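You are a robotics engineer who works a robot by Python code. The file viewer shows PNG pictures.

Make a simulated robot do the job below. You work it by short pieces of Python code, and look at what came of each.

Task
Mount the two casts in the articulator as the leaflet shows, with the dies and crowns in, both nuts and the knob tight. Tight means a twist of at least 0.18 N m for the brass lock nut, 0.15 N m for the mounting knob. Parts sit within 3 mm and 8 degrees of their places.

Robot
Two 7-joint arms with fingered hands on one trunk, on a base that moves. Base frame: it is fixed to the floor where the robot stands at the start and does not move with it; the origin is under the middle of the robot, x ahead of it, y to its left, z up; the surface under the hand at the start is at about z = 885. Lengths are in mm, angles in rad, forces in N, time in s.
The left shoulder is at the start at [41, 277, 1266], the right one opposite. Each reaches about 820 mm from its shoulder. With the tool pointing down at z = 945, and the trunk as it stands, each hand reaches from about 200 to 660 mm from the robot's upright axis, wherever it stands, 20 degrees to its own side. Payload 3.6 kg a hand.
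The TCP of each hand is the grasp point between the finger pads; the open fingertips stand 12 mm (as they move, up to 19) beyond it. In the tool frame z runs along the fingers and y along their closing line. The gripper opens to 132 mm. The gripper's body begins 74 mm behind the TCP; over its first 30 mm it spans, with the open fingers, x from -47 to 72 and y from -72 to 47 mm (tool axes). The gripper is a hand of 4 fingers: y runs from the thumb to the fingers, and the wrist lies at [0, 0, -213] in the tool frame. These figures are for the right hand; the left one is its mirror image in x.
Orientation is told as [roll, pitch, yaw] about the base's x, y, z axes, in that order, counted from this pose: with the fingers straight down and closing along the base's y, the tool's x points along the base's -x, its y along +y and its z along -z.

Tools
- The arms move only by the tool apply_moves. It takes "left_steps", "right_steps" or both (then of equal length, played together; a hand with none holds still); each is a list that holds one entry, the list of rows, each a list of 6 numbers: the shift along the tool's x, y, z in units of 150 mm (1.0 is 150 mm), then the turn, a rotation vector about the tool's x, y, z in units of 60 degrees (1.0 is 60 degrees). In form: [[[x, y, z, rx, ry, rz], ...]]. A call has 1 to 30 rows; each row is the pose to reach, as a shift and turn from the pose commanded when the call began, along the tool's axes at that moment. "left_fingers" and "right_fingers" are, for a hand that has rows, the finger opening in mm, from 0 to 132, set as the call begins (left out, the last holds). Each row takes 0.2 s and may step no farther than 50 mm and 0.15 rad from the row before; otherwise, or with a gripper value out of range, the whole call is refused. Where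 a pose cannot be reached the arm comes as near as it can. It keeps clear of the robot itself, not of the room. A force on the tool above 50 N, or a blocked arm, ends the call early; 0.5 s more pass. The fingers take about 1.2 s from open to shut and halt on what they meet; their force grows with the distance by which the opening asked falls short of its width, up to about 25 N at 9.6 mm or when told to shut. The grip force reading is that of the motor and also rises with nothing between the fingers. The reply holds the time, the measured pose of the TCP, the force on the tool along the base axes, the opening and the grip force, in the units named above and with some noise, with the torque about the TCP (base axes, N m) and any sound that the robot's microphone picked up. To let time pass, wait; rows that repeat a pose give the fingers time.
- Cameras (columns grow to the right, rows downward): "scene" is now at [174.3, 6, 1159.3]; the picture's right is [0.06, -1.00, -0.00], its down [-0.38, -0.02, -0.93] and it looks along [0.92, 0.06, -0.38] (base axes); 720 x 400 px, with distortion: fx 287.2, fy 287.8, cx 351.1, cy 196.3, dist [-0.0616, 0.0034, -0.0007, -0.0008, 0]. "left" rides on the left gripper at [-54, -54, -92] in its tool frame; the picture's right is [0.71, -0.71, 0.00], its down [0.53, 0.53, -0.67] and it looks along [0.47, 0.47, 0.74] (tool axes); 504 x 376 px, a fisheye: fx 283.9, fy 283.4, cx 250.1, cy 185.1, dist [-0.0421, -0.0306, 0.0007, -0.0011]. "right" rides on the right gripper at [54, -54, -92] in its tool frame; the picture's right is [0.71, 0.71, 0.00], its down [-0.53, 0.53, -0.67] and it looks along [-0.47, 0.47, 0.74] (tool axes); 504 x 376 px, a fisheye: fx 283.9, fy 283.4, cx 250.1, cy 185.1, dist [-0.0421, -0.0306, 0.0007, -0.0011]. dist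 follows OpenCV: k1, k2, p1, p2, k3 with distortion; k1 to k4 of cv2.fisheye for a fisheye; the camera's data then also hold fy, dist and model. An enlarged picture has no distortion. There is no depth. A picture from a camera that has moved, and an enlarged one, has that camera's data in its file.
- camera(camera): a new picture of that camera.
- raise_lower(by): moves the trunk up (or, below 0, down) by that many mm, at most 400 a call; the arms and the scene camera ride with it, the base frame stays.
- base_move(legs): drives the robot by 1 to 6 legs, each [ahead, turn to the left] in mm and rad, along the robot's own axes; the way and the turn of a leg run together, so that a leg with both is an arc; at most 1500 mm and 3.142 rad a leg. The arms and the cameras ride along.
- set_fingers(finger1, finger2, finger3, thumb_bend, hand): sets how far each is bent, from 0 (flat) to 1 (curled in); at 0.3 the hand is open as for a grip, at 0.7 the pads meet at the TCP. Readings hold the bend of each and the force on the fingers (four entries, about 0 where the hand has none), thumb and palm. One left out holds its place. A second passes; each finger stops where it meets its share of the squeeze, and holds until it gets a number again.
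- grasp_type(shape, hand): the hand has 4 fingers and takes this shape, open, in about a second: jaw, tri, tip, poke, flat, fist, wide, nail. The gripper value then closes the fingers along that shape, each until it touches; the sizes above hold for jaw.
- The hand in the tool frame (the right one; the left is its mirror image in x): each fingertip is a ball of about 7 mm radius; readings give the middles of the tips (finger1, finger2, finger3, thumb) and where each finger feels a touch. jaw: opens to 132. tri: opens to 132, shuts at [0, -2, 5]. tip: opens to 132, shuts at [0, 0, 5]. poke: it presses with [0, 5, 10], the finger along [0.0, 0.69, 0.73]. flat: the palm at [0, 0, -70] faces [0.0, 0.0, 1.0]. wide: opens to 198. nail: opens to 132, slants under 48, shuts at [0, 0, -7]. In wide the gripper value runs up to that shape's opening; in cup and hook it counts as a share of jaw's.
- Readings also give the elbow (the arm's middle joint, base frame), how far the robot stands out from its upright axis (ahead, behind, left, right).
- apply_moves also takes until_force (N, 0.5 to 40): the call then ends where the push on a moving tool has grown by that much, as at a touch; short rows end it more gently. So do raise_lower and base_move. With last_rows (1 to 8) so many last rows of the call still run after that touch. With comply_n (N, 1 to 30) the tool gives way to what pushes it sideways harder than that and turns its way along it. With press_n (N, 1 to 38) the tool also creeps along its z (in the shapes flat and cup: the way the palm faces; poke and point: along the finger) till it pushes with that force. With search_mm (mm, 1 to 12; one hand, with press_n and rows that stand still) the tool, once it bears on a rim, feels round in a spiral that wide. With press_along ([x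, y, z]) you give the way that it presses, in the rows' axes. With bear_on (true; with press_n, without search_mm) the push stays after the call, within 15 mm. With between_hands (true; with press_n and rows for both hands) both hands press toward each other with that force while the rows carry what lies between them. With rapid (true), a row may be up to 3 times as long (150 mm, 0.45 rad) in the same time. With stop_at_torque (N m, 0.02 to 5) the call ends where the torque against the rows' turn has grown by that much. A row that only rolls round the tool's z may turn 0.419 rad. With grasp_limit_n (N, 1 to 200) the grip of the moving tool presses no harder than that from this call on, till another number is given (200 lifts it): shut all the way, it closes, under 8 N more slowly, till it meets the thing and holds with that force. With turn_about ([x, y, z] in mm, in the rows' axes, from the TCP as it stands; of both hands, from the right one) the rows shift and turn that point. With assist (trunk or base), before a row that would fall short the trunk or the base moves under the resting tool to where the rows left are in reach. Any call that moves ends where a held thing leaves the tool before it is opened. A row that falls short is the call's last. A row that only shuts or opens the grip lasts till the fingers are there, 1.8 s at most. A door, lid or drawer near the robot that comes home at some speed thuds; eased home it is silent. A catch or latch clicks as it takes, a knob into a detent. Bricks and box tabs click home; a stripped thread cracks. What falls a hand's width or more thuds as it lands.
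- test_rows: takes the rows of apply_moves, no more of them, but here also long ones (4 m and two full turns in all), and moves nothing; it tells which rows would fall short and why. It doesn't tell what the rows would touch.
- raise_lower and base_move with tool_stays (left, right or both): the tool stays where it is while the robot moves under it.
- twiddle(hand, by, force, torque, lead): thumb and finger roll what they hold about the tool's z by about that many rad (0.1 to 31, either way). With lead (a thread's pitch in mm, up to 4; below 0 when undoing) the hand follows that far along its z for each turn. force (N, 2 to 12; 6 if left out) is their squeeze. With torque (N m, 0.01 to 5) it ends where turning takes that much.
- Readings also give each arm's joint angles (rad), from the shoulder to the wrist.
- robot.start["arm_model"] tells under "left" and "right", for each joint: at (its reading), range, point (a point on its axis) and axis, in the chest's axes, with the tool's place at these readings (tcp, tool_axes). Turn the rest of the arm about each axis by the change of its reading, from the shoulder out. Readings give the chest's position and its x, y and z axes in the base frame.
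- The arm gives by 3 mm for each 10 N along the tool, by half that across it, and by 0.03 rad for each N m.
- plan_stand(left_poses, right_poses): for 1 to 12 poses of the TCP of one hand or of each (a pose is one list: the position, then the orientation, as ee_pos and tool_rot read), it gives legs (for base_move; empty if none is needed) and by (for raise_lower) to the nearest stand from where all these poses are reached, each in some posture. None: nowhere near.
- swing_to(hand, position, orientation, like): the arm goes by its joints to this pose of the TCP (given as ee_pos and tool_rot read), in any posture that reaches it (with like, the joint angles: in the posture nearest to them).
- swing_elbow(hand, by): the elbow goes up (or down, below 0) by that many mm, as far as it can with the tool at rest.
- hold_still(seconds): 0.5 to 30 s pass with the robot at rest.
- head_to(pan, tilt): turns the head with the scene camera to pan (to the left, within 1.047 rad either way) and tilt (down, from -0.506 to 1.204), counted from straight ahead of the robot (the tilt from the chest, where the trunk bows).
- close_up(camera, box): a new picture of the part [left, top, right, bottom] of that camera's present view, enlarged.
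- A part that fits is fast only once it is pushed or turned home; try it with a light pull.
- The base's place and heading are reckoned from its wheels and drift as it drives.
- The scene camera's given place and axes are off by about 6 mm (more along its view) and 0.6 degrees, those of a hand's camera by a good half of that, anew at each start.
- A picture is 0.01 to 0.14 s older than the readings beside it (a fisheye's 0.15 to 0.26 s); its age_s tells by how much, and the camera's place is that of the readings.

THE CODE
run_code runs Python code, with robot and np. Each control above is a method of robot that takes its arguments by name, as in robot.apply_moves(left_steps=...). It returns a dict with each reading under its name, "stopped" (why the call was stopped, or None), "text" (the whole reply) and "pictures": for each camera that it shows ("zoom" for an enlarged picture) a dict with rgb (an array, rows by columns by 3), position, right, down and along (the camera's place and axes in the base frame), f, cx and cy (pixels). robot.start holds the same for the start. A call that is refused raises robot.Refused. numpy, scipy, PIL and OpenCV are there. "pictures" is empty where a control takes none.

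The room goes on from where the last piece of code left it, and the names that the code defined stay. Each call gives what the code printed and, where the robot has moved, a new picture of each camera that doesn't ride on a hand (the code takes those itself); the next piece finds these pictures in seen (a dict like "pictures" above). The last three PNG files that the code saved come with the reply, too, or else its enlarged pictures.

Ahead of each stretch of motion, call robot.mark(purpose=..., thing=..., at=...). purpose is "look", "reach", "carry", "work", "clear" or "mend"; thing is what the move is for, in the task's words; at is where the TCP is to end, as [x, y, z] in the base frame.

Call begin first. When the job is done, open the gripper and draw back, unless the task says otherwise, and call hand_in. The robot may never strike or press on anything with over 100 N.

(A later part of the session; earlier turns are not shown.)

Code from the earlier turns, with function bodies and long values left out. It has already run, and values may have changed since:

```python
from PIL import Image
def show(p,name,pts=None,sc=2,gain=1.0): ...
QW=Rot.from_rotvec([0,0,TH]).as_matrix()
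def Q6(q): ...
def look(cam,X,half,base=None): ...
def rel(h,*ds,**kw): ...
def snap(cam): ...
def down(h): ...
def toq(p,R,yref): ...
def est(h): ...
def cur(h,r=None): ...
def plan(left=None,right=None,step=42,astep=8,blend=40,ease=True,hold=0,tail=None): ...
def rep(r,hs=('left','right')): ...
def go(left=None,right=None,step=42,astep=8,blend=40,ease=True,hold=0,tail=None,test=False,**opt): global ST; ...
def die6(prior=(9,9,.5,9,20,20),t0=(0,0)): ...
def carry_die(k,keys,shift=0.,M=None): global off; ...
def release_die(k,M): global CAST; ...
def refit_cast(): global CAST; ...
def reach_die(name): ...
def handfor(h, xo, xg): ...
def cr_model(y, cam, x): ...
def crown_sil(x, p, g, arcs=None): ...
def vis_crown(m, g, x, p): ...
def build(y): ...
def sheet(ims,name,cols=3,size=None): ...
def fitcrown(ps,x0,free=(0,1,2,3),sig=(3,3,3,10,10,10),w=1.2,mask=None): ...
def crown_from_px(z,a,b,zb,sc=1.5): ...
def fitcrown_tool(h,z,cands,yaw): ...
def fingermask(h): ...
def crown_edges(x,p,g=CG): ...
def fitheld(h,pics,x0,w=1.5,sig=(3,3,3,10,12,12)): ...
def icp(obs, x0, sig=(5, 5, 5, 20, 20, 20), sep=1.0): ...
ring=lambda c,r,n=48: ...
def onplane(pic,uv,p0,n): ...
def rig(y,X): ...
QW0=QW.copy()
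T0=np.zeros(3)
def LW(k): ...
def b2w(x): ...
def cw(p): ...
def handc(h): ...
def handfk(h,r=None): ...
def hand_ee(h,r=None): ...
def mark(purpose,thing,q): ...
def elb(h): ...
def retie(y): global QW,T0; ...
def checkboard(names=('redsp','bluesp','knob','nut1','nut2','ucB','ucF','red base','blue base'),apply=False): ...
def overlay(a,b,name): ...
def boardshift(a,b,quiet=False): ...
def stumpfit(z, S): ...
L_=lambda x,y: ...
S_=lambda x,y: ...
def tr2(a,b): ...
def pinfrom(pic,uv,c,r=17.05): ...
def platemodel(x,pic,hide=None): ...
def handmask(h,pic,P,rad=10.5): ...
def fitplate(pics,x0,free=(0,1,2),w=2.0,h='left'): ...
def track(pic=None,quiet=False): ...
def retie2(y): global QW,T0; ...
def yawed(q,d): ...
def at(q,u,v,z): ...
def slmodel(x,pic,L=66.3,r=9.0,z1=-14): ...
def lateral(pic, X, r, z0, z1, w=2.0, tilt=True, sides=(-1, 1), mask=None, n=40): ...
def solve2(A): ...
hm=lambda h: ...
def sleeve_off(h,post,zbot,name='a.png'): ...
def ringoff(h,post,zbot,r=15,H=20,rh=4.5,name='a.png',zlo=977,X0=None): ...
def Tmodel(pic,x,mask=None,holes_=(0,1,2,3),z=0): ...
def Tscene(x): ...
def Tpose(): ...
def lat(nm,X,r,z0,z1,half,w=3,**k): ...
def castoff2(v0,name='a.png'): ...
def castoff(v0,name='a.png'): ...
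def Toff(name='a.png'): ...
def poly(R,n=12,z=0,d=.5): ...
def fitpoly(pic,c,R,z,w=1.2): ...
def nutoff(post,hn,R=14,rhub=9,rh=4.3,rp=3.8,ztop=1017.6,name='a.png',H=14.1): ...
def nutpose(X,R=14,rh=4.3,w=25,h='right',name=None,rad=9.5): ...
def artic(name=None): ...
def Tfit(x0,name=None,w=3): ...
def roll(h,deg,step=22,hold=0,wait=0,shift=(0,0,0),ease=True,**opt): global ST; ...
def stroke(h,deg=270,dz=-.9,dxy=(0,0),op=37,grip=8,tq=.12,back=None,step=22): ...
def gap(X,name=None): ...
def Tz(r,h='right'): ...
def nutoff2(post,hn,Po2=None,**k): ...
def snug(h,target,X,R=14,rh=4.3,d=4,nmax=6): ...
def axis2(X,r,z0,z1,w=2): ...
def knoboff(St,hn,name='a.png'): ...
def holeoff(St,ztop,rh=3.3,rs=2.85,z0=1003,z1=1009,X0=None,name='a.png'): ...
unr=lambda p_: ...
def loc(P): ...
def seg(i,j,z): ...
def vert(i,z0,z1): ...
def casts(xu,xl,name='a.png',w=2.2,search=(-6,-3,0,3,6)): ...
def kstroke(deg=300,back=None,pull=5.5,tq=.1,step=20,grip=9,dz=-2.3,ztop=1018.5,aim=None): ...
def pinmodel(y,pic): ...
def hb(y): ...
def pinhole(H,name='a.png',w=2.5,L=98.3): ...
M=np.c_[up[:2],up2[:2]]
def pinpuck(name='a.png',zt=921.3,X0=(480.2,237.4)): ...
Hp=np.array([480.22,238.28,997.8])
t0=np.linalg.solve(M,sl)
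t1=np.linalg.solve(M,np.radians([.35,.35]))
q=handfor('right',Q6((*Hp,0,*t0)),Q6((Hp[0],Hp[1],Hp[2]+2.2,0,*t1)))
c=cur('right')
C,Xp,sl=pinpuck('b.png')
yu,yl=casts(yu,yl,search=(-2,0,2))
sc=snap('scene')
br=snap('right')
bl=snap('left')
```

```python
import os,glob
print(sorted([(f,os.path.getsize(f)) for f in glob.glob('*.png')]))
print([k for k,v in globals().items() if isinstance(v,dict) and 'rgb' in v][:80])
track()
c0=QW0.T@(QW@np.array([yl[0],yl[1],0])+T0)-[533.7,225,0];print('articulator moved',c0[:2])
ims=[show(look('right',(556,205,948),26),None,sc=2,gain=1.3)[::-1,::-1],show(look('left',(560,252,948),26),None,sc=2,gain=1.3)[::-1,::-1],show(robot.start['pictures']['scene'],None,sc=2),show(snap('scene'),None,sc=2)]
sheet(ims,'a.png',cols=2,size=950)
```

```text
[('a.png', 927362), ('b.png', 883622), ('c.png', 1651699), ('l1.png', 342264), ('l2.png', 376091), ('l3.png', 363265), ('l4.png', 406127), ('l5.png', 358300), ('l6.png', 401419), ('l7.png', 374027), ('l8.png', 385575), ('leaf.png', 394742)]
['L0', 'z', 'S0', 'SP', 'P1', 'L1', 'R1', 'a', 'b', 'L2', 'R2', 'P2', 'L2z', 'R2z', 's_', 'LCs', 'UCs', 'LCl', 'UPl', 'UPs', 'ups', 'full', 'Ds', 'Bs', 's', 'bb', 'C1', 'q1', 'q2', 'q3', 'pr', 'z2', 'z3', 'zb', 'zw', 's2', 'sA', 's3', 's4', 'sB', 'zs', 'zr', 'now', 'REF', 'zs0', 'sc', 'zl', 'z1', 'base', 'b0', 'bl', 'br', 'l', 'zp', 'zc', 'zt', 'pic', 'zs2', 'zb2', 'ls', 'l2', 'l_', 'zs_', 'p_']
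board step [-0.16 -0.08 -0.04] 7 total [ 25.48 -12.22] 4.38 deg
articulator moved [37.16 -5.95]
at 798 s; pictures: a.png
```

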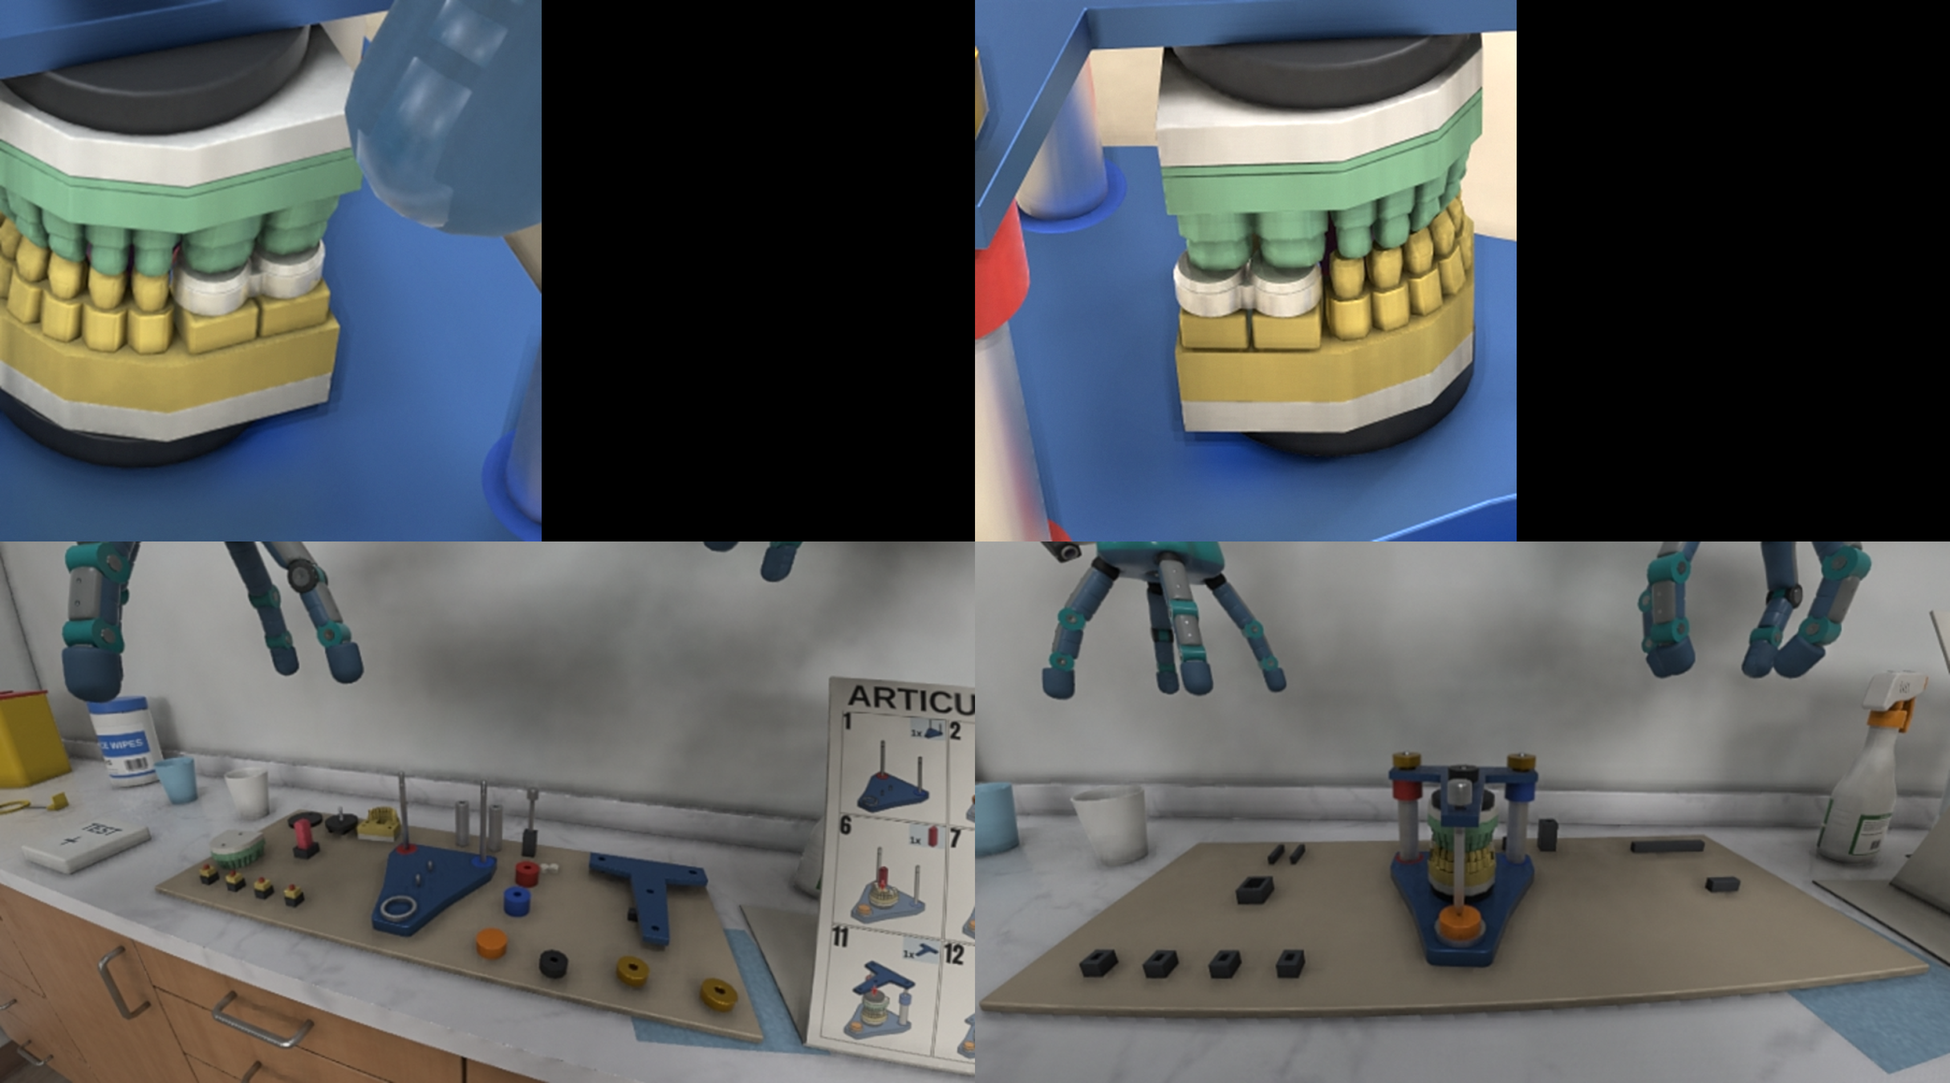

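```python
ims=[np.asarray(Image.open(f).convert('RGB')) for f in ['leaf.png']+['l%d.png'%i for i in range(1,9)]]
print([i.shape for i in ims])
Image.fromarray(ims[0]).resize((ims[0].shape[1]*2,ims[0].shape[0]*2),Image.LANCZOS).save('a.png')
sheet(ims[5:],'b.png',cols=2,size=950)
```

```text
[(399, 720, 3), (399, 720, 3), (399, 720, 3), (399, 720, 3), (399, 720, 3), (399, 720, 3), (399, 720, 3), (399, 720, 3), (399, 720, 3)]
at 798 s; pictures: a.png, b.png
```

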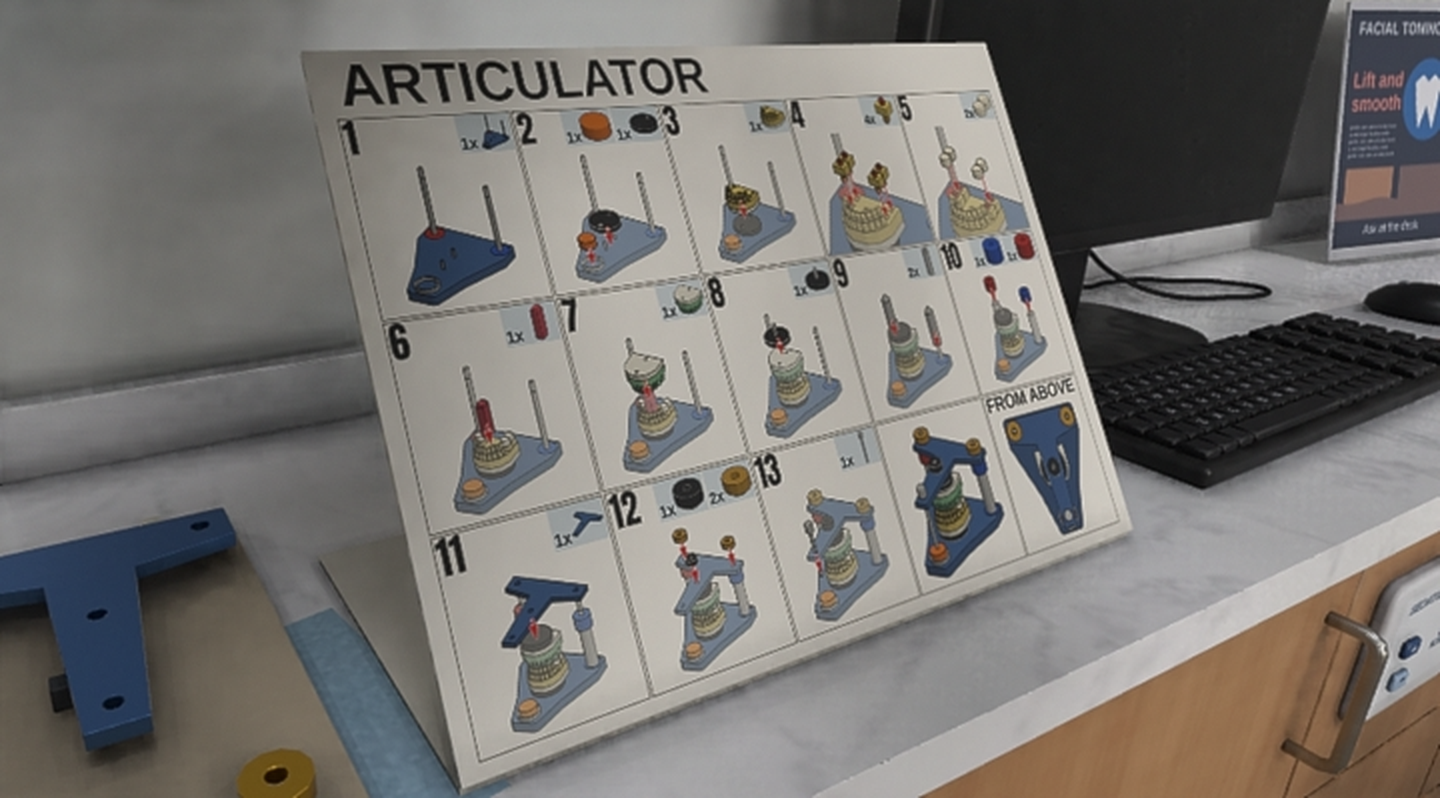

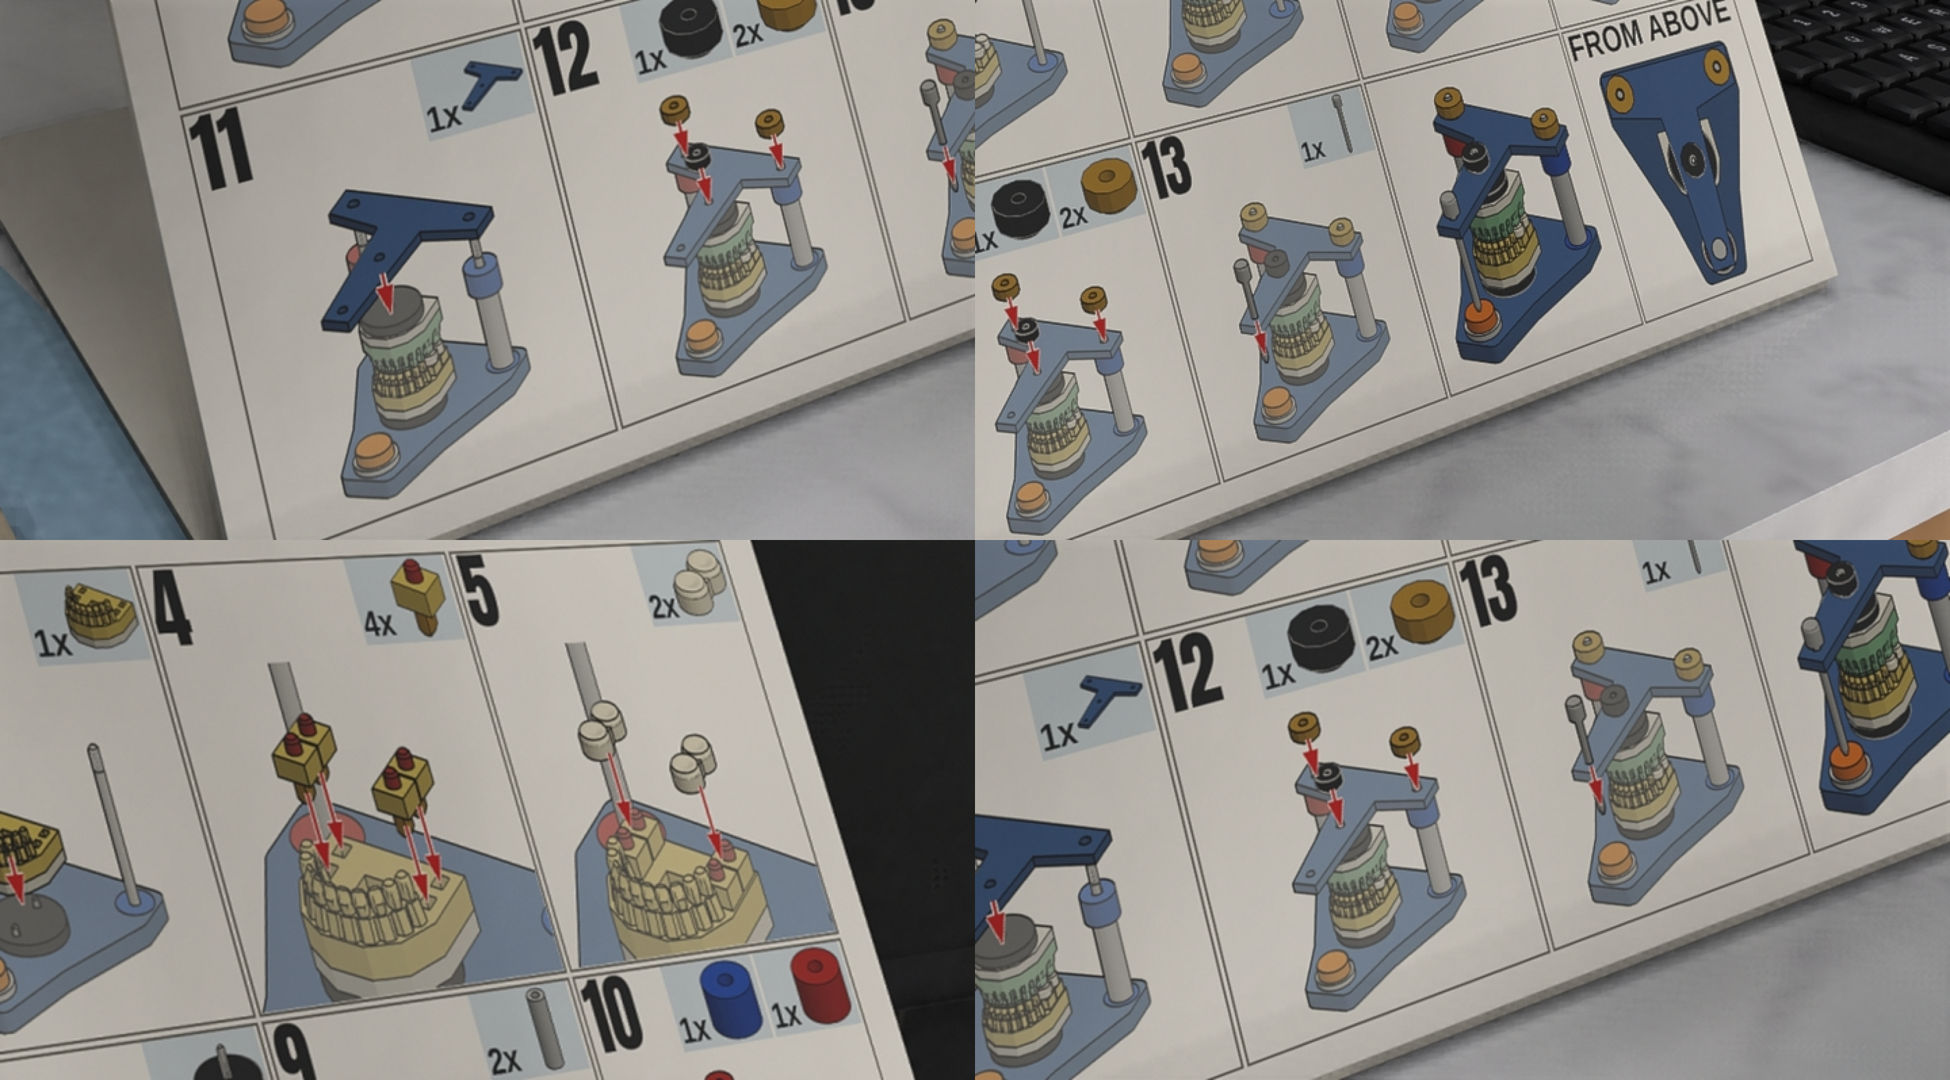

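Request:
hand_in()

```text
Handed in.
```

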